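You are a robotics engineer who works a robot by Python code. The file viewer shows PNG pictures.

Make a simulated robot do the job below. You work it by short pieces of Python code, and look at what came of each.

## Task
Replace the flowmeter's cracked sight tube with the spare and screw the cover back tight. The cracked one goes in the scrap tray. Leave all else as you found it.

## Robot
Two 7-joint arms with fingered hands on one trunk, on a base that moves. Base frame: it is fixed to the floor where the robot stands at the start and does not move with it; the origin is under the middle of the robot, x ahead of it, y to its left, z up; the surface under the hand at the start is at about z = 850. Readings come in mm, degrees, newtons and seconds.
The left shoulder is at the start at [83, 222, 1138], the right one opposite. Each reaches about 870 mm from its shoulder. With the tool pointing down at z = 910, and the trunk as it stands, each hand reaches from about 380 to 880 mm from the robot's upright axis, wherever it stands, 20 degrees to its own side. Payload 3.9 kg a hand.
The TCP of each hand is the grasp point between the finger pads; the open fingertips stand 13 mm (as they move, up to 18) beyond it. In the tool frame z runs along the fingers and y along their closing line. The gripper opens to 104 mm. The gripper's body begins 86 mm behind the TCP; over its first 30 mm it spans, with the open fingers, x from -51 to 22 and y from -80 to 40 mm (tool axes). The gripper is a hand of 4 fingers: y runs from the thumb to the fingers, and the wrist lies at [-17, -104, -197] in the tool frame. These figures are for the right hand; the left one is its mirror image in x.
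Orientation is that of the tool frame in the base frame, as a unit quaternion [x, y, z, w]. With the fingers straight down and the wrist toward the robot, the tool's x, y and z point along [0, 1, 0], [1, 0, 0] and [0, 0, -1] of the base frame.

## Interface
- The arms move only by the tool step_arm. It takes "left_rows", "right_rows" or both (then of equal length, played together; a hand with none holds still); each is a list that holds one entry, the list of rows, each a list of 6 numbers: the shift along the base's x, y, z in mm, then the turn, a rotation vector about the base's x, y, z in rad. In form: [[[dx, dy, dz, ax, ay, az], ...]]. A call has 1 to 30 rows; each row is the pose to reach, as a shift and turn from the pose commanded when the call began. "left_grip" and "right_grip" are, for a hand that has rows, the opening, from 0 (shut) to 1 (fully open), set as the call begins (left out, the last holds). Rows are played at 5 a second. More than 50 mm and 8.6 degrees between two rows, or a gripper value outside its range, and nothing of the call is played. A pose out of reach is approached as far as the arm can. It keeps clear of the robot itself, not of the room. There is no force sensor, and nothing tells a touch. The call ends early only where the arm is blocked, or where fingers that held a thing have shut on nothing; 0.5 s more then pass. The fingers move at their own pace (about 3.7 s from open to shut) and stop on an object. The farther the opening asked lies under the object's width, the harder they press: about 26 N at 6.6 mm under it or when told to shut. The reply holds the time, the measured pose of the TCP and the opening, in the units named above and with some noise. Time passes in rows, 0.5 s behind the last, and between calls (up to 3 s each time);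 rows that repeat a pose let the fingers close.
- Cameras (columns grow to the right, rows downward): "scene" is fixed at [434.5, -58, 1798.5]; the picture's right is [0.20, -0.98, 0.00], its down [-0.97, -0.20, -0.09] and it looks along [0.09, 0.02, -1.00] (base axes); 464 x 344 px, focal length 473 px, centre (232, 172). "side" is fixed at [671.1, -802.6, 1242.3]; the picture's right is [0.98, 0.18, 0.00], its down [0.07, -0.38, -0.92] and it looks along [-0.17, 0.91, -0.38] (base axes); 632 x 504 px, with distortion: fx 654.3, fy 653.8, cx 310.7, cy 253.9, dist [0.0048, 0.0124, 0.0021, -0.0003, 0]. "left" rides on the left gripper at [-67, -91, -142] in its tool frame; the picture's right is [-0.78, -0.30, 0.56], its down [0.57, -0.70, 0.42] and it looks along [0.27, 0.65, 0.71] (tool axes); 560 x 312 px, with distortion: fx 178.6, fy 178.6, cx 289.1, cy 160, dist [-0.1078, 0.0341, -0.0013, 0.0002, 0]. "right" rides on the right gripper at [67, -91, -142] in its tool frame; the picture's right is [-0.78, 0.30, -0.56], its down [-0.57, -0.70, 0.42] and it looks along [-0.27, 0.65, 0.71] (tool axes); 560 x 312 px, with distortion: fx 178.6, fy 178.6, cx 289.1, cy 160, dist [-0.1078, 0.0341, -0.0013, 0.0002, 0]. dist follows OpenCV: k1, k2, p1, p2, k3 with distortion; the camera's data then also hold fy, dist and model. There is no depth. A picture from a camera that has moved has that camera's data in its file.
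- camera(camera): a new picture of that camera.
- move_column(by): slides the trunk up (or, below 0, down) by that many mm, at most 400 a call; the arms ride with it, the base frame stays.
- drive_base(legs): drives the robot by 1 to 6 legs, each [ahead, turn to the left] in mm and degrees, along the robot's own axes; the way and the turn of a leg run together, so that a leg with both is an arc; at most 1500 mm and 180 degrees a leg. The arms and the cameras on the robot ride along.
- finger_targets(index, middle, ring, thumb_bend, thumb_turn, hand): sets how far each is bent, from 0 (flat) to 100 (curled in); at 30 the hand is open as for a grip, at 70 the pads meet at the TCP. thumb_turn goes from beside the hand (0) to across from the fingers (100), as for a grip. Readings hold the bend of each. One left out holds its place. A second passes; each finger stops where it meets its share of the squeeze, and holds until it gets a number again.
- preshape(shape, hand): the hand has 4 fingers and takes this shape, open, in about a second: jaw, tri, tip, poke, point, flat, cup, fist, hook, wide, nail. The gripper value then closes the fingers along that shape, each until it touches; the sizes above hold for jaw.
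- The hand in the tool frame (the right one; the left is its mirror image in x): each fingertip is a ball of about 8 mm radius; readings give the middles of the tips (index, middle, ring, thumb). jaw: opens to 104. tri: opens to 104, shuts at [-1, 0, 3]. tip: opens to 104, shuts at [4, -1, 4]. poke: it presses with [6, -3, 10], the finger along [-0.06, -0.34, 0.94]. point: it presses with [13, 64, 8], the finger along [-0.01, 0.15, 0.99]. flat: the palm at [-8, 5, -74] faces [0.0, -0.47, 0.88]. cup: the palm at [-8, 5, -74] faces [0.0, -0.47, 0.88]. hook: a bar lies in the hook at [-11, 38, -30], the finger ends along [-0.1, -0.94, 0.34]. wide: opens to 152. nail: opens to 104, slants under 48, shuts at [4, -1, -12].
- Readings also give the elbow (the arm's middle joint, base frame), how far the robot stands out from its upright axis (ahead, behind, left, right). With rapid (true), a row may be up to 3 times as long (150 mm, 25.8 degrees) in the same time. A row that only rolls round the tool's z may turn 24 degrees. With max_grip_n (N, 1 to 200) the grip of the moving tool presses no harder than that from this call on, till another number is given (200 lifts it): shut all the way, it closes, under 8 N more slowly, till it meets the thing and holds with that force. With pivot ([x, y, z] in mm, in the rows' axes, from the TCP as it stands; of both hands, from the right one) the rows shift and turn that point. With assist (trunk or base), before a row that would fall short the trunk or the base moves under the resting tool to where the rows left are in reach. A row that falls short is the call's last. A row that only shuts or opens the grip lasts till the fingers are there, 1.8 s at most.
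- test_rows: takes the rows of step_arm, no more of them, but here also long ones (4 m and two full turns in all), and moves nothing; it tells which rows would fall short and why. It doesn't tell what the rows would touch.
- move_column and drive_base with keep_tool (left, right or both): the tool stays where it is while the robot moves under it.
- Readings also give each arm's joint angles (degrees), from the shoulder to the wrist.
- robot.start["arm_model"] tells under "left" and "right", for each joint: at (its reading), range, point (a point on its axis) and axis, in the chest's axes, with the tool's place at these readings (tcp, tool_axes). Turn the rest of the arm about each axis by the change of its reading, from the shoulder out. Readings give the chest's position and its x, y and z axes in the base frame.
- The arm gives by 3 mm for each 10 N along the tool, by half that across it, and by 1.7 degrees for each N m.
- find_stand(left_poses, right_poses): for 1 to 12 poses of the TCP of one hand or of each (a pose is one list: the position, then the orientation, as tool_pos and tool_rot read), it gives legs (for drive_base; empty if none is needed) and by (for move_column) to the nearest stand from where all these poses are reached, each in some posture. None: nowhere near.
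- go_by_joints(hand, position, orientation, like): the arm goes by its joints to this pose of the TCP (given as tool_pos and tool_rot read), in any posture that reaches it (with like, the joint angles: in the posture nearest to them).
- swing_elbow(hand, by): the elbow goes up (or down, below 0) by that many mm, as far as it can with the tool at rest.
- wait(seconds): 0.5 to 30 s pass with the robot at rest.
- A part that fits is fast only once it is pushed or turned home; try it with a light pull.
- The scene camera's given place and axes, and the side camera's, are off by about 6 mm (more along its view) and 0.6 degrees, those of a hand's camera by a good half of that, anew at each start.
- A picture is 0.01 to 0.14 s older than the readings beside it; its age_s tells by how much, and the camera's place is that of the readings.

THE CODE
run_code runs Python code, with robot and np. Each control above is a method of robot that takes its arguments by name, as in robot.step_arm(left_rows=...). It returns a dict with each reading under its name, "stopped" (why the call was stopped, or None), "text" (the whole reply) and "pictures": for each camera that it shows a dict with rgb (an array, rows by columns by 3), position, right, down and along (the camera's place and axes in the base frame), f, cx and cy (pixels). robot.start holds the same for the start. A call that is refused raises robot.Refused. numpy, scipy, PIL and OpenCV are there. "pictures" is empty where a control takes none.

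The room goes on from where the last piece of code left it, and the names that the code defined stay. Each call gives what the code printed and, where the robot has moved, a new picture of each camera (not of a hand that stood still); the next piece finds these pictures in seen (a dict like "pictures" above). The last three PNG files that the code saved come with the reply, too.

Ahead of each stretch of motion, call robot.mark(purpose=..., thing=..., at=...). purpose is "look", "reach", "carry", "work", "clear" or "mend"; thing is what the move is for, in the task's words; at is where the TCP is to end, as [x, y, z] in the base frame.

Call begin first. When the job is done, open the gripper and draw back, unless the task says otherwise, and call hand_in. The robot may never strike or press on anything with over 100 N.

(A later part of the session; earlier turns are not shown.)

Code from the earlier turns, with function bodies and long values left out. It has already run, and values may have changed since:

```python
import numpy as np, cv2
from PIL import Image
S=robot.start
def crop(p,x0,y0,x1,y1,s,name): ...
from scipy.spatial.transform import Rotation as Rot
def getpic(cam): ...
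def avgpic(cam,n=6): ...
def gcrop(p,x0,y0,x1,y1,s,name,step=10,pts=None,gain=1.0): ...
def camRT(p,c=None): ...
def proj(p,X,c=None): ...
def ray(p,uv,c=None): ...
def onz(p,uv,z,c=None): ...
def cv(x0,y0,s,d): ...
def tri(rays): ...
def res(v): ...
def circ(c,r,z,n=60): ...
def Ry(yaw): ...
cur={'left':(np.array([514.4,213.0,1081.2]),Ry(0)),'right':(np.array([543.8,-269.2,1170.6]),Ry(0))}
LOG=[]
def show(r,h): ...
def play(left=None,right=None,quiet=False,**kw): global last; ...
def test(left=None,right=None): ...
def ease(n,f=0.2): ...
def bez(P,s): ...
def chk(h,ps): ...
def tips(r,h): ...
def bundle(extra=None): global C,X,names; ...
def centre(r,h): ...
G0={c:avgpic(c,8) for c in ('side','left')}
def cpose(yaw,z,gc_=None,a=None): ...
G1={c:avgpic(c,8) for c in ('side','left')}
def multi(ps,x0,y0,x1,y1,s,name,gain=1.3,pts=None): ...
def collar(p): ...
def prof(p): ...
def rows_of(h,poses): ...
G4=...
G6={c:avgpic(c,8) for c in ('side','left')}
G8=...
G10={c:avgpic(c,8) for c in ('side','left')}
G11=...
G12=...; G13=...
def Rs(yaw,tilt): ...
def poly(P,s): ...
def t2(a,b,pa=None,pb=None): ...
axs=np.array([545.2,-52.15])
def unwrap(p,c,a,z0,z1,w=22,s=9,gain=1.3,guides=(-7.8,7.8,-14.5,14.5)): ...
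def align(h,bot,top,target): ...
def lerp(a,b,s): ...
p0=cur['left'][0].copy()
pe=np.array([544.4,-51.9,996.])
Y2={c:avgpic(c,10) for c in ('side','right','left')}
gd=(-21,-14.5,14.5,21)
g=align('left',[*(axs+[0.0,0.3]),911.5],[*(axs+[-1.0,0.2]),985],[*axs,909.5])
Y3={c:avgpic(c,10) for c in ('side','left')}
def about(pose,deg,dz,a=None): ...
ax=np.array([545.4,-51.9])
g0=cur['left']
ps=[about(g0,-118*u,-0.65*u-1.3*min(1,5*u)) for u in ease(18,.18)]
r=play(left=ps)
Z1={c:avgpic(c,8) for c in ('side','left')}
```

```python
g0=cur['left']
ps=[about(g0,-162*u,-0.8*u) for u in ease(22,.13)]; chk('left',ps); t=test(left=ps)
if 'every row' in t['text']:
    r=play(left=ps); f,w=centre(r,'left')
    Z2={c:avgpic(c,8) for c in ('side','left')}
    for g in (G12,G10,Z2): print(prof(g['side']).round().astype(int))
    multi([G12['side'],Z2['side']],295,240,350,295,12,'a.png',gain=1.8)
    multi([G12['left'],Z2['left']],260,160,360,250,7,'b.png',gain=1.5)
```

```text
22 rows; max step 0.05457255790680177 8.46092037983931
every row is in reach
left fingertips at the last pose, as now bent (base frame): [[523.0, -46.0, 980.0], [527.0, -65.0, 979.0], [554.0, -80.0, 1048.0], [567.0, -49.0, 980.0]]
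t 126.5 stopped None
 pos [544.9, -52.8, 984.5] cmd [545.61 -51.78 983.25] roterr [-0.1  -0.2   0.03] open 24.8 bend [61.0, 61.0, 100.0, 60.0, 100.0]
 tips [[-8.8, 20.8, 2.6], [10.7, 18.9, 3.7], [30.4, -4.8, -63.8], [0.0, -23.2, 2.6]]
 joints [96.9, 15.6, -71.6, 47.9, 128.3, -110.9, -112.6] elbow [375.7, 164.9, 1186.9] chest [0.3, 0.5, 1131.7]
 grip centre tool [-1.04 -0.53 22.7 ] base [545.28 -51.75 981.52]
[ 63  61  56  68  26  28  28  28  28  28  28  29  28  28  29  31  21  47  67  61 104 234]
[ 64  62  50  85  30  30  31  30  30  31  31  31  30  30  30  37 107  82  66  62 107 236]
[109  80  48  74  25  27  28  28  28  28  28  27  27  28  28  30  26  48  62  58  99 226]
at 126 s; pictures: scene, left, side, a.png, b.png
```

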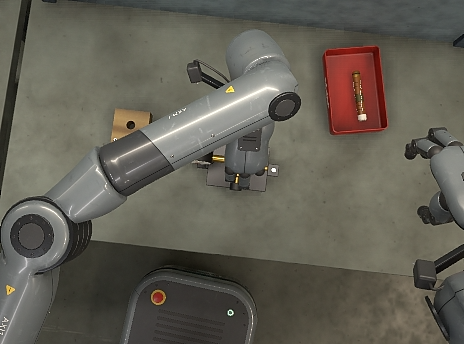

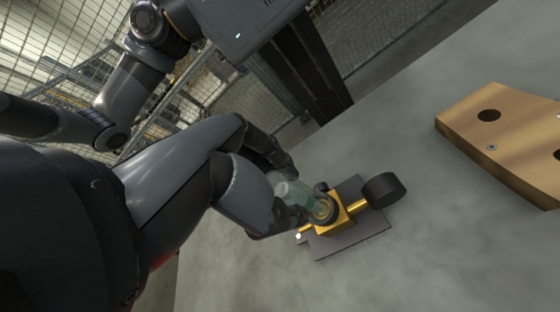

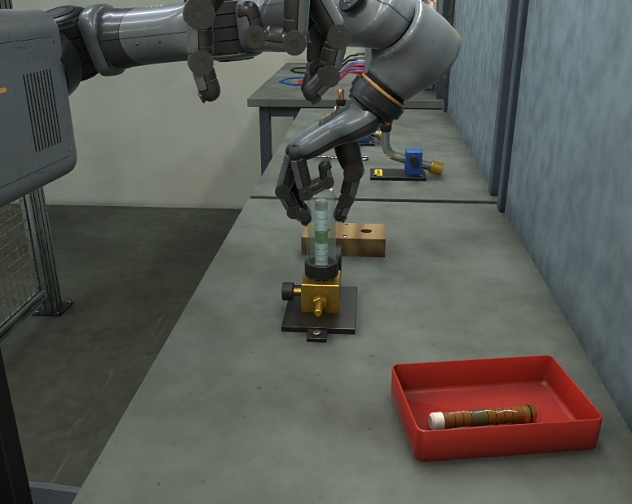

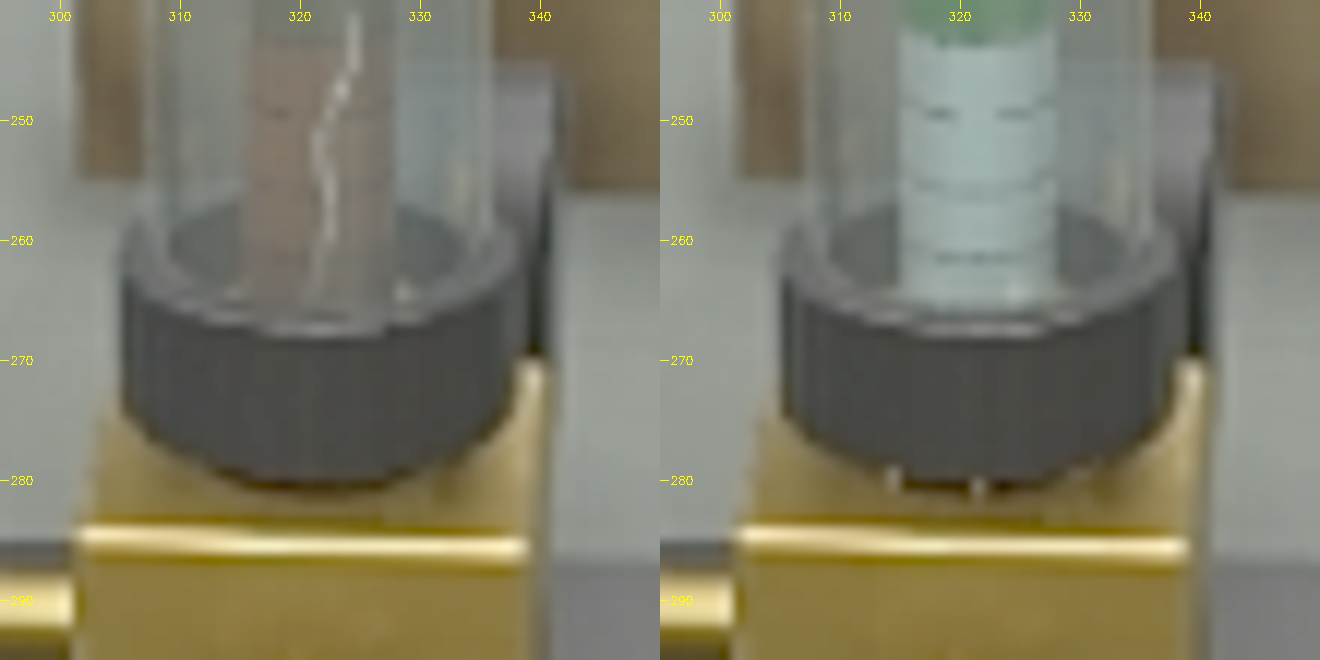

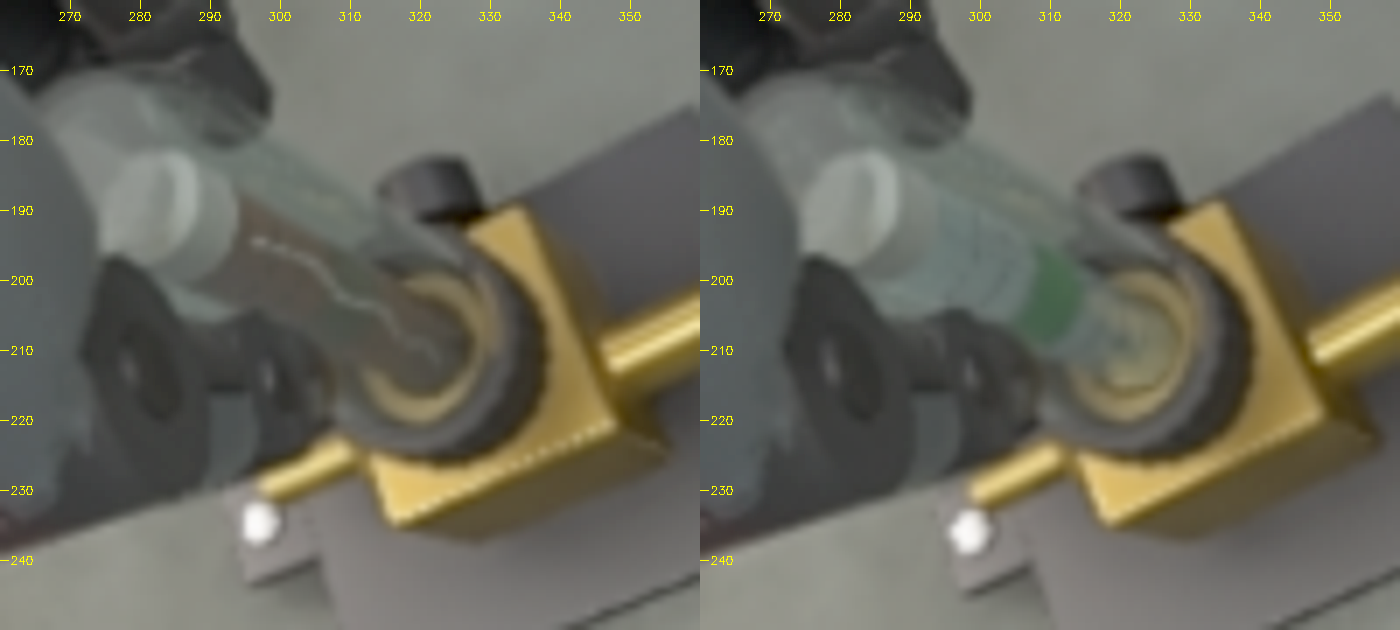

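```python
def rewind(y0,y1,z):
    p0=np.array([545.4,-51.8,z]); robot.mark(purpose='reach',thing='cover',at=list(map(float,p0)))
    ps=[(p0,Ry(y0)),(p0,Ry(y0))]+[(p0,Ry(y0+(y1-y0)*u)) for u in ease(max(6,int(round(abs(y1-y0)/12.8))),.2)]
    t=test(left=ps)
    if 'every row' not in t['text']: return None
    r=play(left=ps,left_grip=0.54)
    if r['stopped']: return None
    r=play(left=[cur['left']],left_grip=0.0); f,w=centre(r,'left')
    return r if 21<f[2]<25 else None
r=rewind(-172,108,984.5)
Z3={c:avgpic(c,8) for c in ('side','left')}; print(prof(Z3['side']).round().astype(int))
p0=cur['left'][0].copy()
for tot in (305,295,285):
    ps=[(p0-[0,0,2*tot/360*u],Ry(108-tot*u)) for u in ease(29,.12)]; chk('left',ps)
    t=test(left=ps)
    if 'every row' in t['text']: break
print(tot)
```

```text
every row is in reach
left fingertips at the last pose, as now bent (base frame): [[547.0, -29.0, 981.0], [529.0, -37.0, 980.0], [518.0, -65.0, 1048.0], [552.0, -74.0, 981.0]]
t 131.6 stopped None
 pos [546.7, -53.5, 983.7] cmd [545.4 -51.8 984.5] roterr [ 0.11  0.02 -0.05] open 55.7 bend [49.0, 49.0, 95.0, 49.0, 100.0]
 tips [[-9.4, 36.6, 3.8], [11.0, 35.7, 4.2], [30.5, -7.2, -54.1], [0.2, -37.5, 2.8]]
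 joints [122.8, 5.0, -113.2, 58.5, 133.9, -105.7, 168.1] elbow [327.7, 88.0, 1267.5] chest [1.0, -0.8, 1133.9]
t 133.5 stopped None
 pos [547.0, -53.4, 983.3] cmd [545.4 -51.8 984.5] roterr [ 0.    0.   -0.17] open 26.6 bend [60.0, 61.0, 99.0, 60.0, 100.0]
 tips [[-9.4, 22.0, 3.0], [10.5, 20.3, 4.2], [30.2, -7.6, -59.6], [0.0, -22.4, 4.0]]
 joints [122.7, 5.0, -113.2, 58.5, 133.8, -105.6, 167.9] elbow [326.9, 85.6, 1270.6] chest [1.0, -0.9, 1133.9]
 grip centre tool [-1.21  0.54 22.97] base [547.99 -52.52 979.57]
[109  81  48  49  24  26  26  26  27  27  27  26  26  26  27  29  24  45  58  55  96 221]
29 rows; max step 0.06622491764005645 11.920485175202222
every row is in reach
left fingertips at the last pose, as now bent (base frame): [[527.0, -37.0, 980.0], [523.0, -56.0, 979.0], [543.0, -82.0, 1043.0], [566.0, -58.0, 980.0]]
305
at 134 s; pictures: scene, left, side
```

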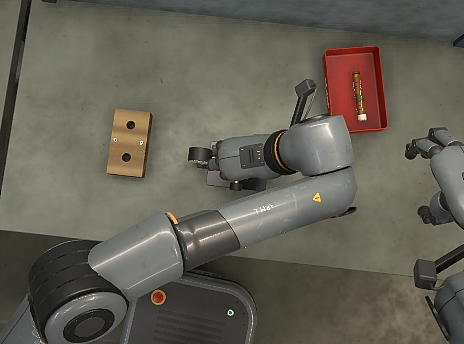

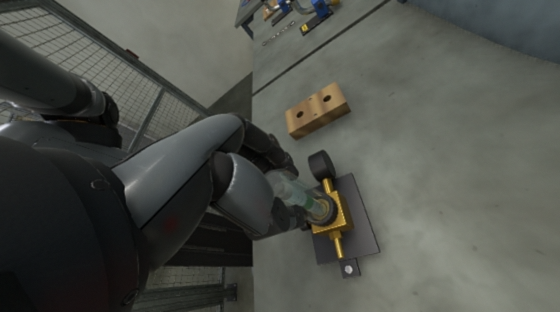

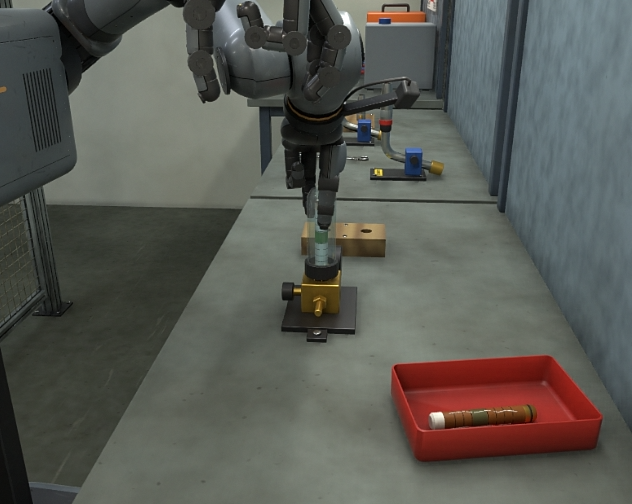

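```python
def stroke(y0,tot,n=None,f_=.12,dz=None):
    p0=cur['left'][0].copy(); dz=2*tot/360 if dz is None else dz
    robot.mark(purpose='work',thing='cover',at=list(map(float,p0-[0,0,dz])))
    ps=[(p0-[0,0,dz*u],Ry(y0-tot*u)) for u in ease(n or 29,f_)]
    r=play(left=ps); centre(r,'left'); return r
r=stroke(108,298)
Z4={c:avgpic(c,8) for c in ('side','left')}
for g in (G8,G6,Z4): print(prof(g['side']).round().astype(int))
multi([G8['side'],Z4['side']],295,240,350,295,12,'a.png',gain=1.8)
```

```text
t 139.8 stopped None
 pos [545.8, -50.3, 982.5] cmd [545.4  -51.8  982.84] roterr [ 0.   -0.   -0.07] open 25.1 bend [60.0, 61.0, 100.0, 60.0, 100.0]
 tips [[-9.5, 21.5, 3.3], [10.5, 20.3, 4.2], [30.2, -4.5, -65.2], [0.1, -22.5, 1.6]]
 joints [107.1, 5.7, -94.3, 34.8, 141.6, -115.4, -137.6] elbow [352.8, 108.5, 1209.6] chest [-0.7, -0.9, 1133.8]
 grip centre tool [-0.73  0.37 22.88] base [545.57 -49.52 979.47]
[ 65  63  62  51  51  28  29  29  29  29  29  29  28  28  29  29  30  41  55  51  99 233]
[ 66  63  61  56  60  45  28  30  30  30  30  30  30  30  30  30  30  39  57  54 101 235]
[103 105  97  49  50  30  26  26  26  26  26  26  26  26  25  26  27  33  45  43  89 220]
at 140 s; pictures: scene, left, side, a.png
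```

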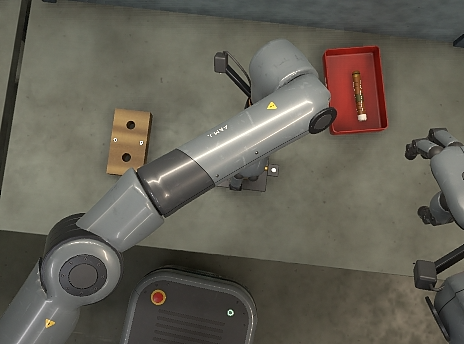

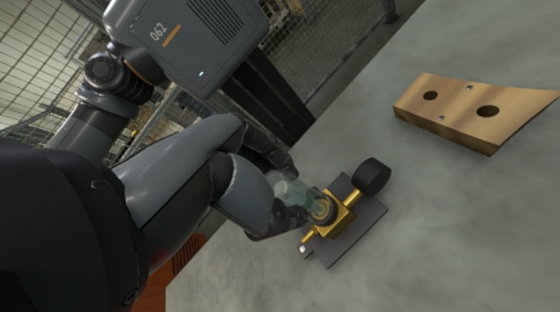

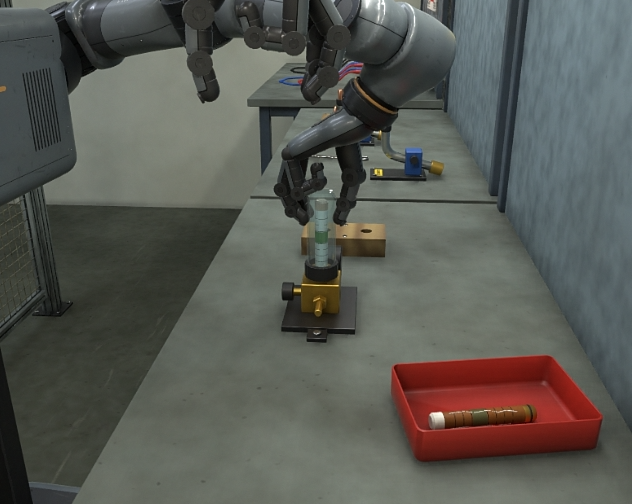

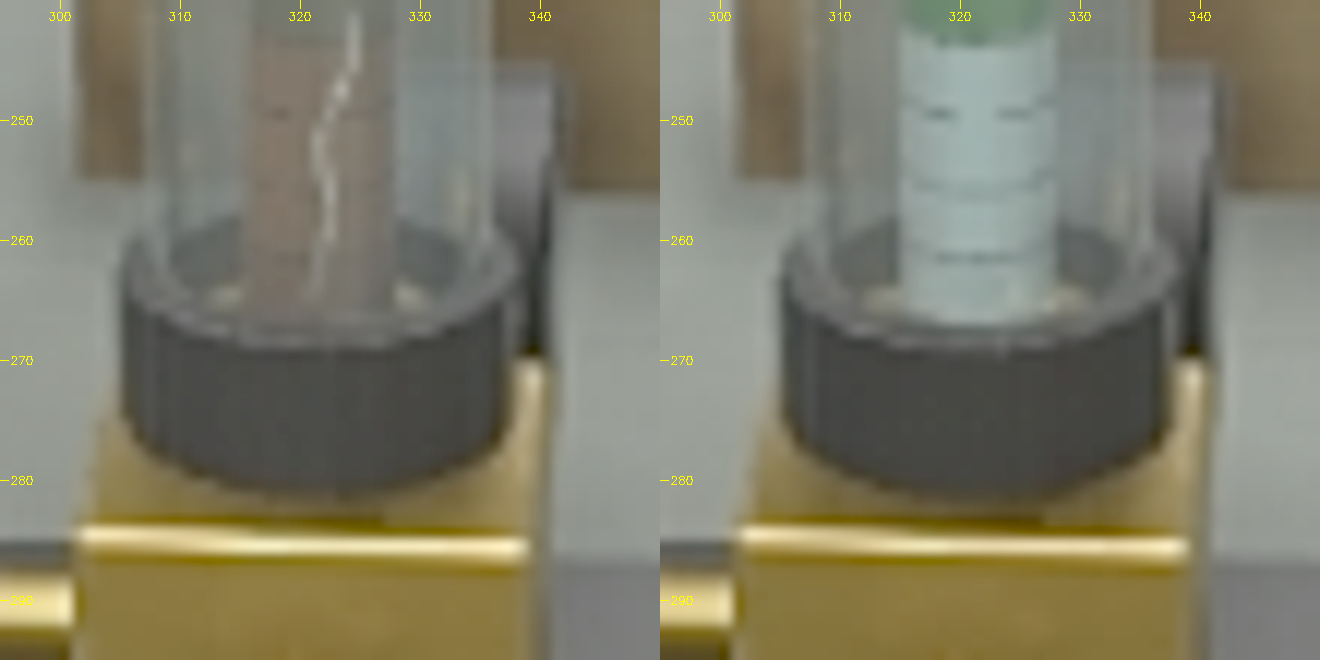

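```python
r=rewind(-190,108,983.0)
if r is not None:
    r=stroke(108,298)
    Z5={c:avgpic(c,8) for c in ('side','left')}
    for g in (G4,G1,Z5): print(prof(g['side']).round().astype(int))
    multi([G4['side'],Z5['side']],295,240,350,295,12,'a.png',gain=1.8)
    if not r['stopped']:
        r=rewind(-190,108,981.5)
        Z6={c:avgpic(c,8) for c in ('side','left')}; print(prof(Z6['side']).round().astype(int))
```

```text
left hand would fall short: row 15, 16, 17, 18, 19, 20, 21, 22, 23, 24, 25 (row 15: the arm would meet the robot's body; short by 0.0 mm and 9.0 degrees; another posture of the arm reaches the last pose; with assist the robot looks for a place from which the rows are in reach)
left fingertips at the last pose, as now bent (base frame): [[547.0, -29.0, 980.0], [529.0, -36.0, 979.0], [518.0, -65.0, 1048.0], [552.0, -74.0, 981.0]]
at 140 s; pictures: scene, side
```

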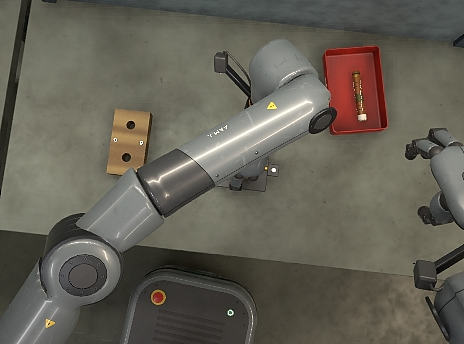

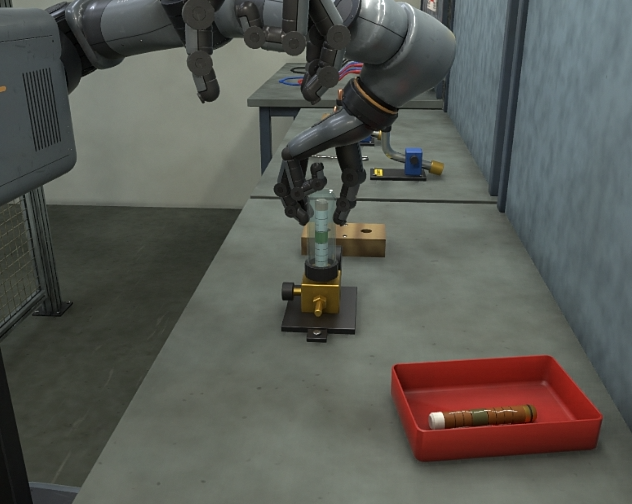

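```python
p0=np.array([545.4,-51.8,983.])
for n in (16,19,26,28,30):
    print(n); t=test(left=[(p0,Ry(-190+298*u)) for u in ease(n,.15)])
AM=S['arm_model']['left']
def fk(q,m=AM):
    R=np.eye(3); t=np.zeros(3); pts=[]
    for a,pt,axx,qq in zip(m['at'],m['point'],m['axis'],q):
        pts.append(R@np.array(pt)+t)
        Rj=Rot.from_rotvec(np.array(axx)*np.radians(qq-a)).as_matrix(); tj=np.array(pt)-Rj@np.array(pt)
        t=R@tj+t; R=R@Rj
    return R@np.array(m['tcp'])+t,R,np.array(pts)
for c_,q in LOG:
    j=q['left_joint angles']; p,R,pts=fk(j)
    sh,el,wr=pts[1],pts[3],pts[5]; d=(wr-sh)/np.linalg.norm(wr-sh); e=el-sh-d*((el-sh)@d); up_=np.array([0,0,1.])-d*d[2]; up_/=np.linalg.norm(up_); sd2=np.cross(up_,d)
    if p[1]<0: print(round(np.degrees(np.arctan2(R[1,0],R[0,0]))),j,'swivel',round(np.degrees(np.arctan2(e@up_,e@sd2))))
```

```text
16
left hand would fall short: row 9, 10, 11, 12, 13, 14, 15, 16 (row 9: the arm would meet the robot's body; short by 0.0 mm and 7.0 degrees; another posture of the arm reaches the last pose; with assist the robot looks for a place from which the rows are in reach)
left fingertips at the last pose, as now bent (base frame): [[547.0, -29.0, 980.0], [529.0, -36.0, 979.0], [518.0, -65.0, 1048.0], [552.0, -74.0, 981.0]]
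19
left hand would fall short: row 11, 12, 13, 14, 15, 16, 17, 18, 19 (row 11: the arm would meet the robot's body; short by 1.0 mm and 12.0 degrees; another posture of the arm reaches the last pose; with assist the robot looks for a place from which the rows are in reach)
left fingertips at the last pose, as now bent (base frame): [[547.0, -29.0, 980.0], [529.0, -36.0, 979.0], [518.0, -65.0, 1048.0], [552.0, -74.0, 981.0]]
26
left hand would fall short: row 15, 16, 17, 18, 19, 20, 21, 22, 23, 24, 25, 26 (row 15: the arm would meet the robot's body; short by 0.0 mm and 12.0 degrees; another posture of the arm reaches the last pose; with assist the robot looks for a place from which the rows are in reach)
left fingertips at the last pose, as now bent (base frame): [[547.0, -29.0, 980.0], [529.0, -36.0, 979.0], [518.0, -65.0, 1048.0], [552.0, -74.0, 981.0]]
28
left hand would fall short: row 16, 17, 18, 19, 20, 21, 22, 23, 24, 25, 26, 27, 28 (row 16: the arm would meet the robot's body; short by 0.0 mm and 10.0 degrees; another posture of the arm reaches the last pose; with assist the robot looks for a place from which the rows are in reach)
left fingertips at the last pose, as now bent (base frame): [[547.0, -29.0, 980.0], [529.0, -36.0, 979.0], [518.0, -65.0, 1048.0], [552.0, -74.0, 981.0]]
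30
left hand would fall short: row 17, 18, 19, 20, 21, 22, 23, 24, 25, 26, 27, 28, 29, 30 (row 17: the arm would meet the robot's body; short by 0.0 mm and 8.0 degrees; another posture of the arm reaches the last pose; with assist the robot looks for a place from which the rows are in reach)
left fingertips at the last pose, as now bent (base frame): [[547.0, -29.0, 980.0], [529.0, -36.0, 979.0], [518.0, -65.0, 1048.0], [552.0, -74.0, 981.0]]
-170 [103.5, 15.1, -71.9, 42.8, 133.4, -115.3, -109.9] swivel 20
-170 [98.0, 15.4, -74.9, 47.0, 130.9, -109.5, -112.1] swivel 18
-170 [98.0, 15.5, -74.8, 47.1, 130.9, -109.4, -111.9] swivel 18
-50 [139.2, 39.0, -131.7, 114.0, 111.8, -9.5, 33.8] swivel 65
105 [122.6, 6.2, -112.1, 61.1, 131.4, -104.8, 166.6] swivel 62
105 [122.7, 6.3, -112.1, 61.2, 131.5, -104.8, 166.5] swivel 62
-170 [97.1, 15.7, -72.9, 48.1, 129.3, -109.8, -110.8] swivel 15
-170 [97.1, 15.5, -72.9, 47.7, 129.2, -109.9, -110.9] swivel 15
-55 [126.7, 47.8, -118.8, 113.2, 103.1, -20.7, 29.0] swivel 48
25 [134.9, 28.5, -118.2, 109.2, 93.2, -62.5, 124.3] swivel 59
110 [121.5, 5.3, -111.7, 57.8, 133.1, -107.0, 170.2] swivel 62
-170 [96.7, 15.2, -71.5, 47.4, 128.2, -110.8, -110.6] swivel 14
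-170 [96.7, 15.3, -71.6, 47.5, 128.2, -110.7, -110.5] swivel 14
-70 [113.3, 51.6, -102.6, 107.4, 116.2, -32.4, -2.2] swivel 34
35 [135.5, 24.8, -117.5, 104.6, 100.3, -67.7, 128.9] swivel 61
110 [122.4, 5.2, -112.6, 58.0, 134.3, -106.5, 170.1] swivel 63
-170 [97.3, 15.9, -72.7, 47.8, 129.6, -110.0, -110.8] swivel 15
-170 [97.3, 15.8, -72.8, 47.8, 129.6, -110.0, -110.8] swivel 15
-60 [121.1, 50.4, -111.9, 111.7, 107.3, -25.5, 17.8] swivel 41
108 [123.0, 5.5, -112.8, 58.6, 133.9, -106.2, 168.2] swivel 64
70 [132.9, 21.0, -104.8, 80.9, 116.3, -100.8, 140.9] swivel 55
108 [123.1, 6.0, -111.9, 59.2, 133.3, -106.8, 168.3] swivel 63
108 [121.8, 5.3, -111.9, 58.0, 132.9, -106.9, 167.8] swivel 62
-10 [131.6, 40.8, -120.7, 117.9, 73.8, -44.0, 100.9] swivel 51
-172 [96.9, 15.6, -71.6, 47.9, 128.3, -110.9, -112.6] swivel 14
108 [122.8, 5.0, -113.2, 58.5, 133.9, -105.7, 168.1] swivel 64
108 [122.7, 5.0, -113.2, 58.5, 133.8, -105.6, 167.9] swivel 64
170 [107.1, 5.7, -94.3, 34.8, 141.6, -115.4, -137.6] swivel 51
at 140 s; pictures: scene, side
```

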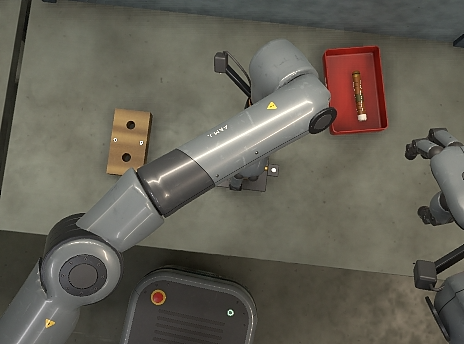

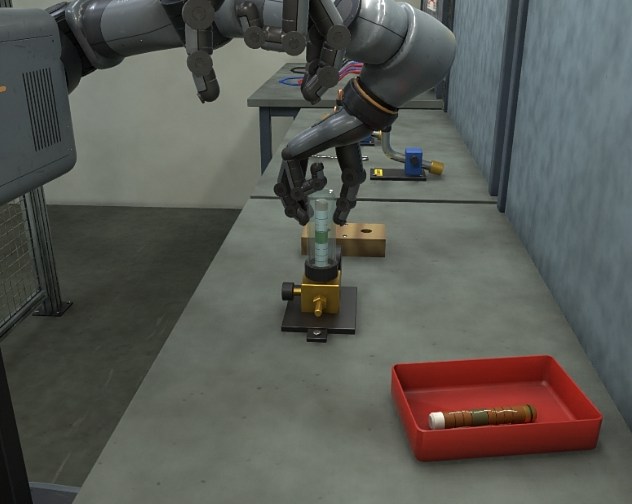

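```python
robot.mark(purpose='reach',thing='cover',at=list(map(float,p0)))
ps=[(p0,Ry(-190))]*2+[(p0,Ry(-190+50*u)) for u in ease(5,.3)]
r=play(left=ps,left_grip=0.54)
ps=[(p0,Ry(-140+248*u)) for u in ease(19,.2)]
t=test(left=ps)
def swivel(j):
    p,R,pts=fk(j); sh,el,wr=pts[1],pts[3],pts[5]; d=(wr-sh)/np.linalg.norm(wr-sh); e=el-sh-d*((el-sh)@d); up_=np.array([0,0,1.])-d*d[2]; up_/=np.linalg.norm(up_); sd2=np.cross(up_,d)
    return np.degrees(np.arctan2(e@up_,e@sd2)),np.linalg.norm(e)
sw,rad=swivel(r['left_joint angles']); by=rad*(np.sin(np.radians(20))-np.sin(np.radians(sw))); print(sw,rad,by)
if 'every row' not in t['text']:
    r=robot.swing_elbow(hand='left',by=float(round(by))); show(r,'left'); print(swivel(r['left_joint angles']))
    t=test(left=ps)
```

```text
t 142.7 stopped None
 pos [544.2, -49.8, 983.1] cmd [545.4 -51.8 983. ] roterr [-0.2  -0.16  0.05] open 55.5 bend [48.0, 48.0, 95.0, 49.0, 100.0]
 tips [[-10.7, 36.0, 4.5], [11.0, 35.7, 3.7], [30.9, -7.0, -54.0], [0.6, -36.3, 3.3]]
 joints [99.1, 30.2, -81.6, 65.5, 140.9, -86.4, -86.9] elbow [373.4, 234.0, 1212.9] chest [0.4, -0.8, 1132.2]
every row is in reach
left fingertips at the last pose, as now bent (base frame): [[544.0, -14.0, 979.0], [524.0, -21.0, 979.0], [519.0, -68.0, 1037.0], [557.0, -87.0, 980.0]]
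21.46356448595898 131.00491969126688 -3.1296208699202936
at 143 s; pictures: scene, left, side
```

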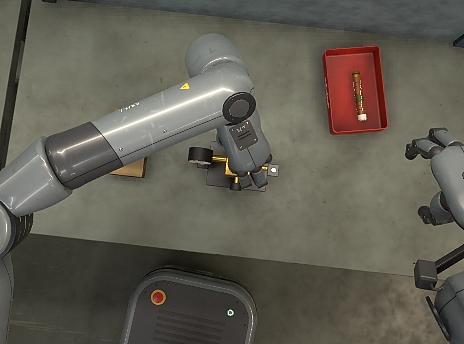

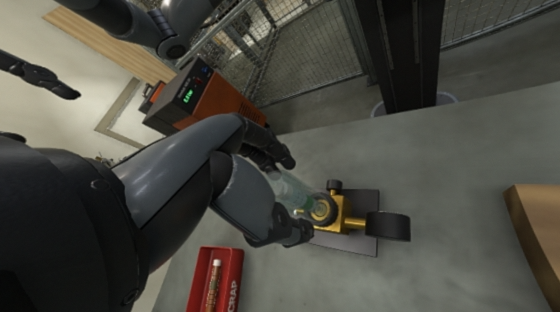

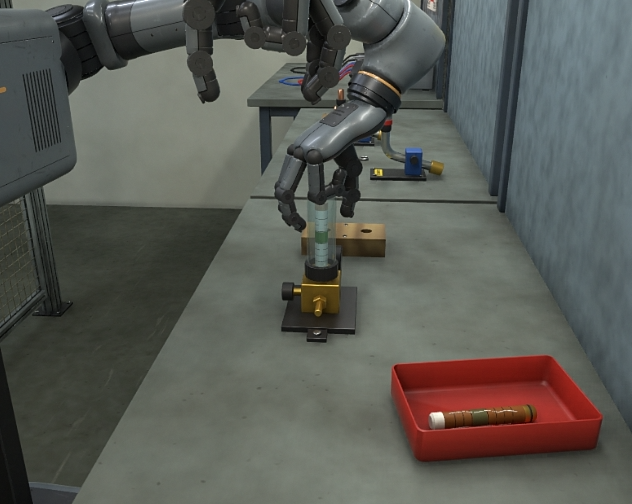

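```python
r=play(left=ps)
if not r['stopped']:
    r=play(left=[cur['left']],left_grip=0.0); f,w=centre(r,'left')
    r=stroke(108,282,n=28)
    Z5={c:avgpic(c,8) for c in ('side','left')}
    for g in (G4,G1,Z5): print(prof(g['side']).round().astype(int))
    multi([G4['side'],Z5['side']],295,240,350,295,12,'a.png',gain=1.8)
    if not r['stopped']:
        r=rewind(-174,108,981.5)
        Z6={c:avgpic(c,8) for c in ('side','left')}; print(prof(Z6['side']).round().astype(int))
```

```text
t 147.5 stopped None
 pos [544.7, -52.4, 981.3] cmd [545.4 -51.8 983. ] roterr [-0.38  0.17 -0.05] open 55.5 bend [48.0, 48.0, 95.0, 49.0, 100.0]
 tips [[-10.7, 36.0, 4.5], [11.0, 35.7, 3.7], [30.9, -7.0, -54.0], [0.6, -36.3, 3.3]]
 joints [118.5, 7.7, -106.1, 60.2, 126.9, -108.5, 171.5] elbow [338.1, 104.8, 1260.4] chest [0.4, 0.7, 1132.8]
t 149.4 stopped None
 pos [544.8, -52.1, 981.7] cmd [545.4 -51.8 983. ] roterr [-0.11 -0.02 -0.17] open 24.6 bend [60.0, 61.0, 99.0, 60.0, 100.0]
 tips [[-9.2, 21.0, 4.1], [11.1, 18.7, 3.4], [30.0, -6.8, -60.3], [0.4, -23.8, 3.4]]
 joints [118.5, 7.7, -106.1, 60.2, 126.8, -108.5, 171.3] elbow [338.1, 104.8, 1260.4] chest [0.3, 0.9, 1132.8]
 grip centre tool [-1.38 -0.75 23.12] base [546.35 -52.4  978.07]
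t 155.4 stopped None
 pos [545.6, -52.4, 980.3] cmd [545.4  -51.8  981.43] roterr [-0.33  0.14  0.16] open 24.0 bend [60.0, 61.0, 100.0, 60.0, 100.0]
 tips [[-9.2, 21.0, 4.1], [11.1, 18.7, 3.4], [29.7, -4.3, -64.2], [-1.0, -22.7, 2.8]]
 joints [96.4, 13.9, -70.7, 46.3, 126.2, -112.6, -114.0] elbow [374.6, 160.1, 1181.1] chest [0.5, -0.7, 1133.2]
 grip centre tool [-1.31 -0.14 22.56] base [545.59 -51.1  976.86]
[ 66  63  61  59  54  54  33  28  29  29  29  29  28  29  28  28  28  29  42  53 104 234]
[ 68  64  62  61  56  51  41  28  29  29  29  29  29  30  29  29  28  28  31  57 124 235]
[102 102 106 106  56  50  31  27  27  27  27  27  27  26  26  26  26  26  38  50  99 226]
every row is in reach
left fingertips at the last pose, as now bent (base frame): [[547.0, -29.0, 977.0], [529.0, -37.0, 977.0], [518.0, -65.0, 1045.0], [553.0, -73.0, 978.0]]
t 161.8 stopped None
 pos [544.9, -50.5, 981.5] cmd [545.4 -51.8 981.5] roterr [-0.1  -0.13 -0.05] open 56.1 bend [48.0, 48.0, 95.0, 49.0, 99.0]
 tips [[-10.0, 35.1, 4.3], [10.6, 36.2, 3.6], [30.3, -7.1, -53.8], [0.2, -36.9, 3.2]]
 joints [121.0, 6.2, -110.6, 59.6, 131.1, -106.3, 169.6] elbow [333.8, 96.5, 1268.2] chest [0.2, -0.8, 1133.3]
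t 163.7 stopped None
 pos [544.9, -50.3, 981.7] cmd [545.4 -51.8 981.5] roterr [-0.1  -0.13 -0.17] open 23.4 bend [60.0, 61.0, 99.0, 60.0, 100.0]
 tips [[-8.5, 20.7, 3.8], [11.4, 20.0, 3.7], [30.0, -7.2, -59.9], [0.7, -23.9, 3.0]]
 joints [121.1, 6.2, -110.6, 59.6, 131.0, -106.3, 169.6] elbow [333.8, 96.5, 1268.2] chest [0.3, -0.6, 1133.4]
 grip centre tool [ 0.71 -0.65 23.25] base [544.43 -51.14 978.2 ]
[102 102 106 106  54  50  30  25  26  26  26  26  26  26  25  25  25  25  36  49  96 220]
at 164 s; pictures: scene, left, side, a.png
```

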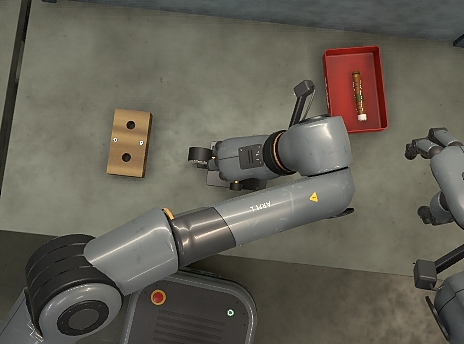

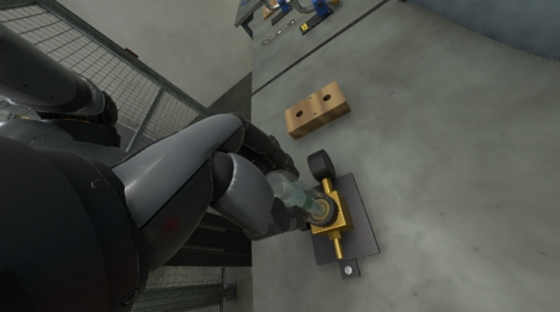

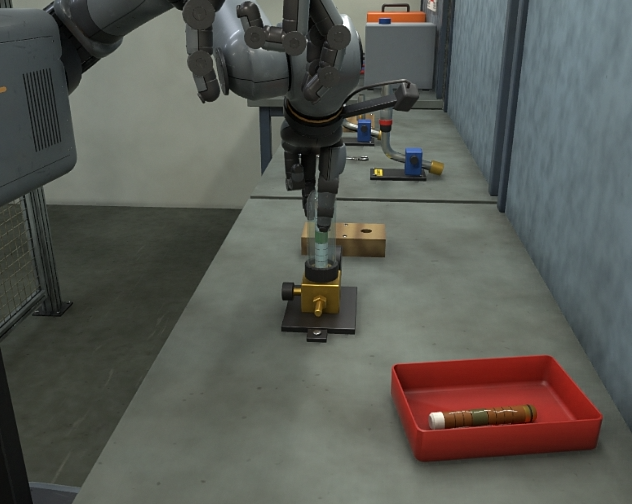

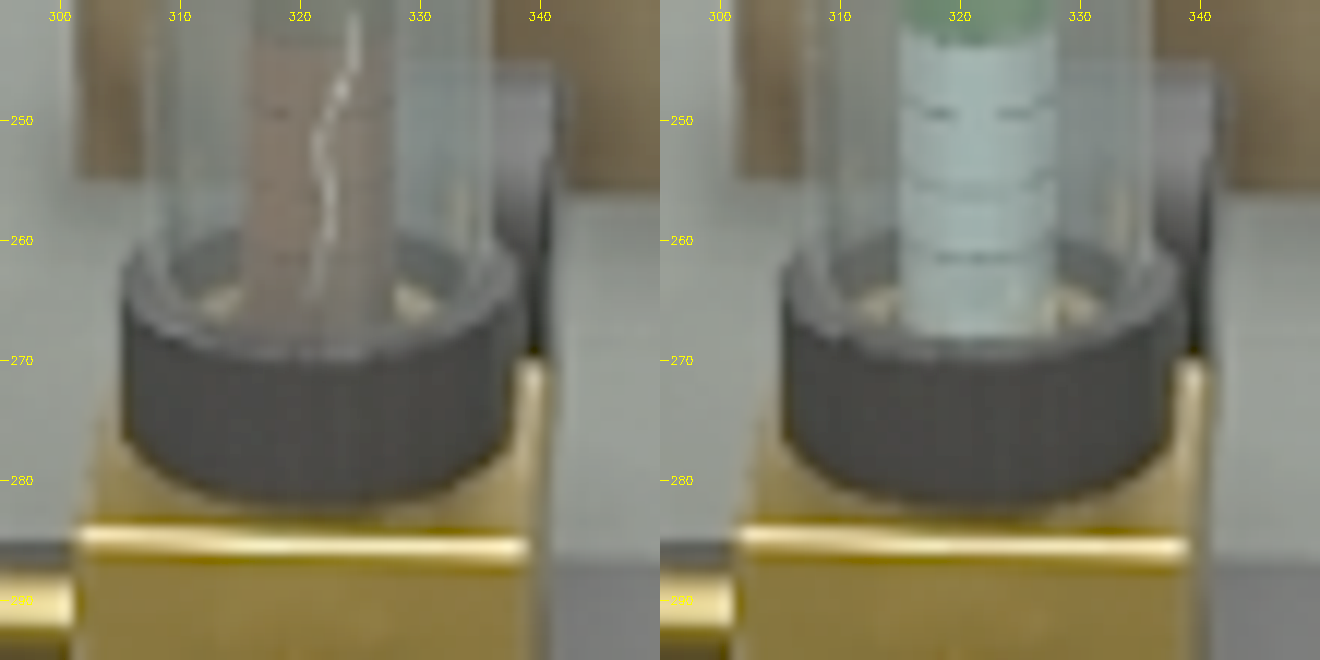

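```python
r=stroke(108,205,n=22,f_=.2)
F=[{c:avgpic(c,12) for c in ('side','left')}]
for g in (G0,G1,F[-1]): print(prof(g['side']).round().astype(int))
multi([G0['side'],F[-1]['side']],295,240,350,295,12,'a.png',gain=1.8)
multi([Z6['left'],F[-1]['left']],260,160,360,250,7,'b.png',gain=1.5)
```

```text
t 168.6 stopped None
 pos [545.3, -52.3, 980.8] cmd [545.4  -51.8  980.36] roterr [-0.22  0.13  0.  ] open 22.7 bend [60.0, 62.0, 100.0, 60.0, 100.0]
 tips [[-9.4, 20.1, 4.0], [11.2, 19.2, 3.6], [28.8, -3.7, -63.6], [1.0, -24.3, 2.1]]
 joints [98.3, 47.1, -84.3, 93.0, 129.2, -53.8, -41.7] elbow [354.0, 319.0, 1228.9] chest [0.1, -0.7, 1133.2]
 grip centre tool [-0.01 -1.12 23.2 ] base [545.42 -51.2  977.56]
[ 70  66  63  61  60  50  71  27  28  29  29  29  29  29  29  28  28  28  28  41 129 235]
[ 68  64  62  61  56  51  41  28  29  29  29  29  29  30  29  29  28  28  31  57 124 235]
[102 102 103 106  93  48  44  26  27  27  28  27  27  26  26  26  25  26  25  47 116 226]
at 169 s; pictures: scene, left, side, a.png, b.png
```

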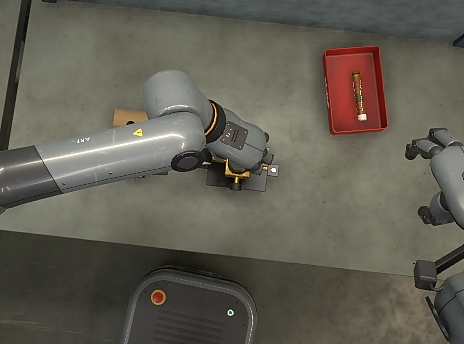

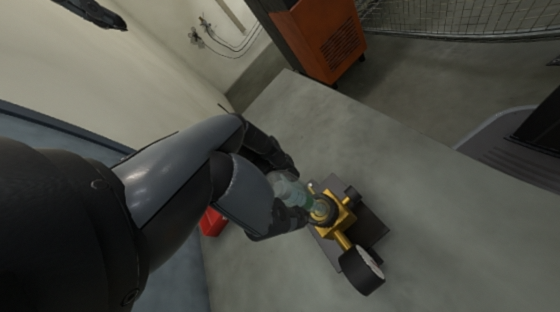

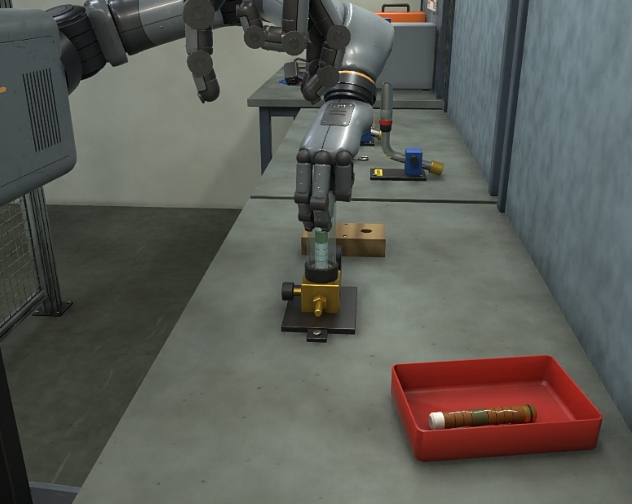

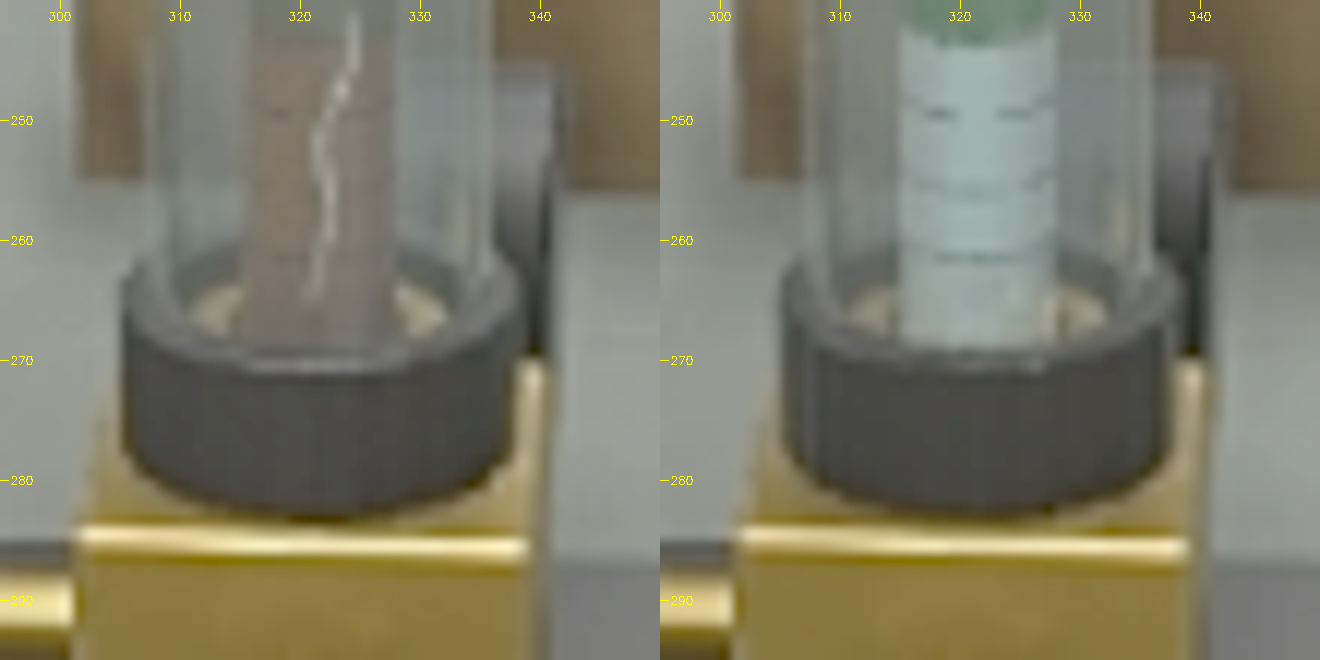

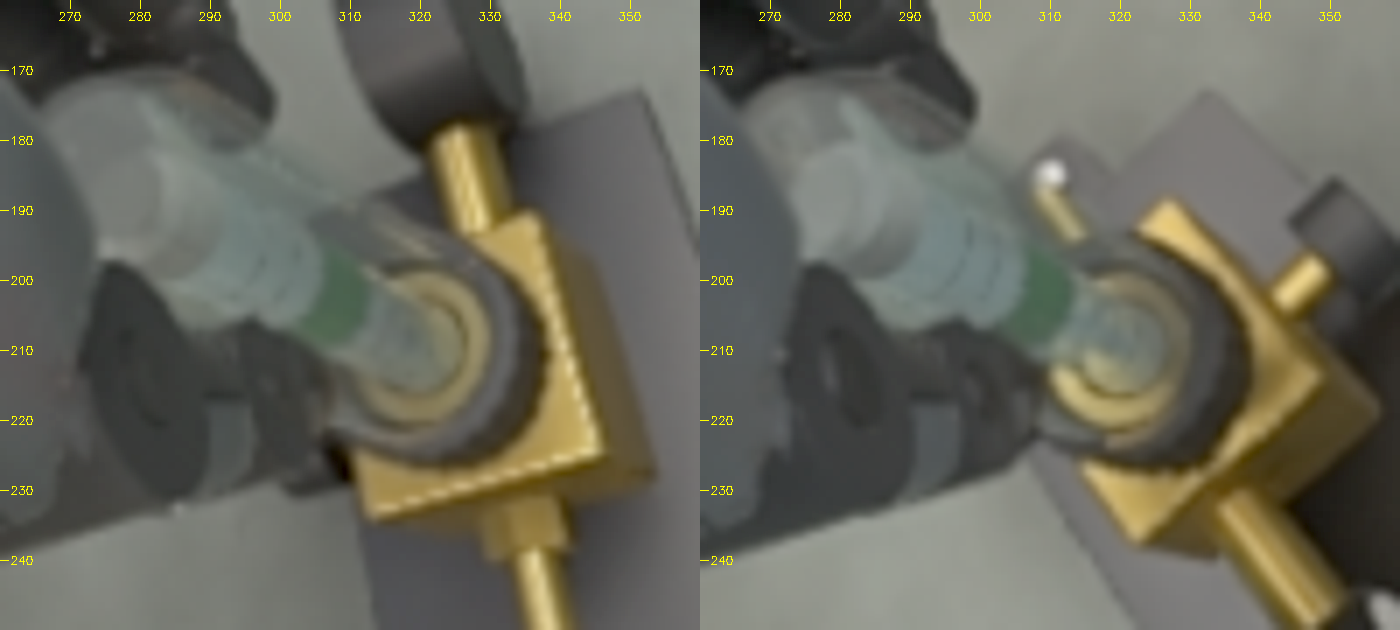

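```python
r=stroke(-97,40,n=9,f_=.2,dz=0.15)
F.append({c:avgpic(c,12) for c in ('side','left')})
for g in (G0,F[0],F[-1]): print(prof(g['side']).round().astype(int))
multi([G0['side'],F[0]['side'],F[-1]['side']],300,250,345,290,11,'a.png',gain=2.2)
multi([F[0]['left'],F[-1]['left']],260,160,360,250,7,'b.png',gain=1.5)
```

```text
t 170.9 stopped None
 pos [545.8, -53.1, 980.0] cmd [545.4  -51.8  980.21] roterr [0.05 0.11 0.95] open 22.3 bend [60.0, 63.0, 100.0, 60.0, 98.0]
 tips [[-8.8, 20.5, 5.5], [11.4, 17.0, 3.9], [28.8, -3.7, -63.6], [-4.3, -22.9, 4.0]]
 joints [93.7, 31.2, -73.8, 68.5, 133.5, -86.2, -80.0] elbow [376.8, 250.9, 1191.5] chest [-0.1, -1.1, 1134.0]
 grip centre tool [-2.08 -0.74 22.28] base [544.88 -51.09 975.54]
[ 70  66  63  61  60  50  71  27  28  29  29  29  29  29  29  28  28  28  28  41 129 235]
[102 102 103 106  93  48  44  26  27  27  28  27  27  26  26  26  25  26  25  47 116 226]
[102 102 103 107  96  52  58  26  27  28  28  27  27  27  27  27  26  26  26  39 127 228]
at 171 s; pictures: scene, left, side, a.png, b.png
```

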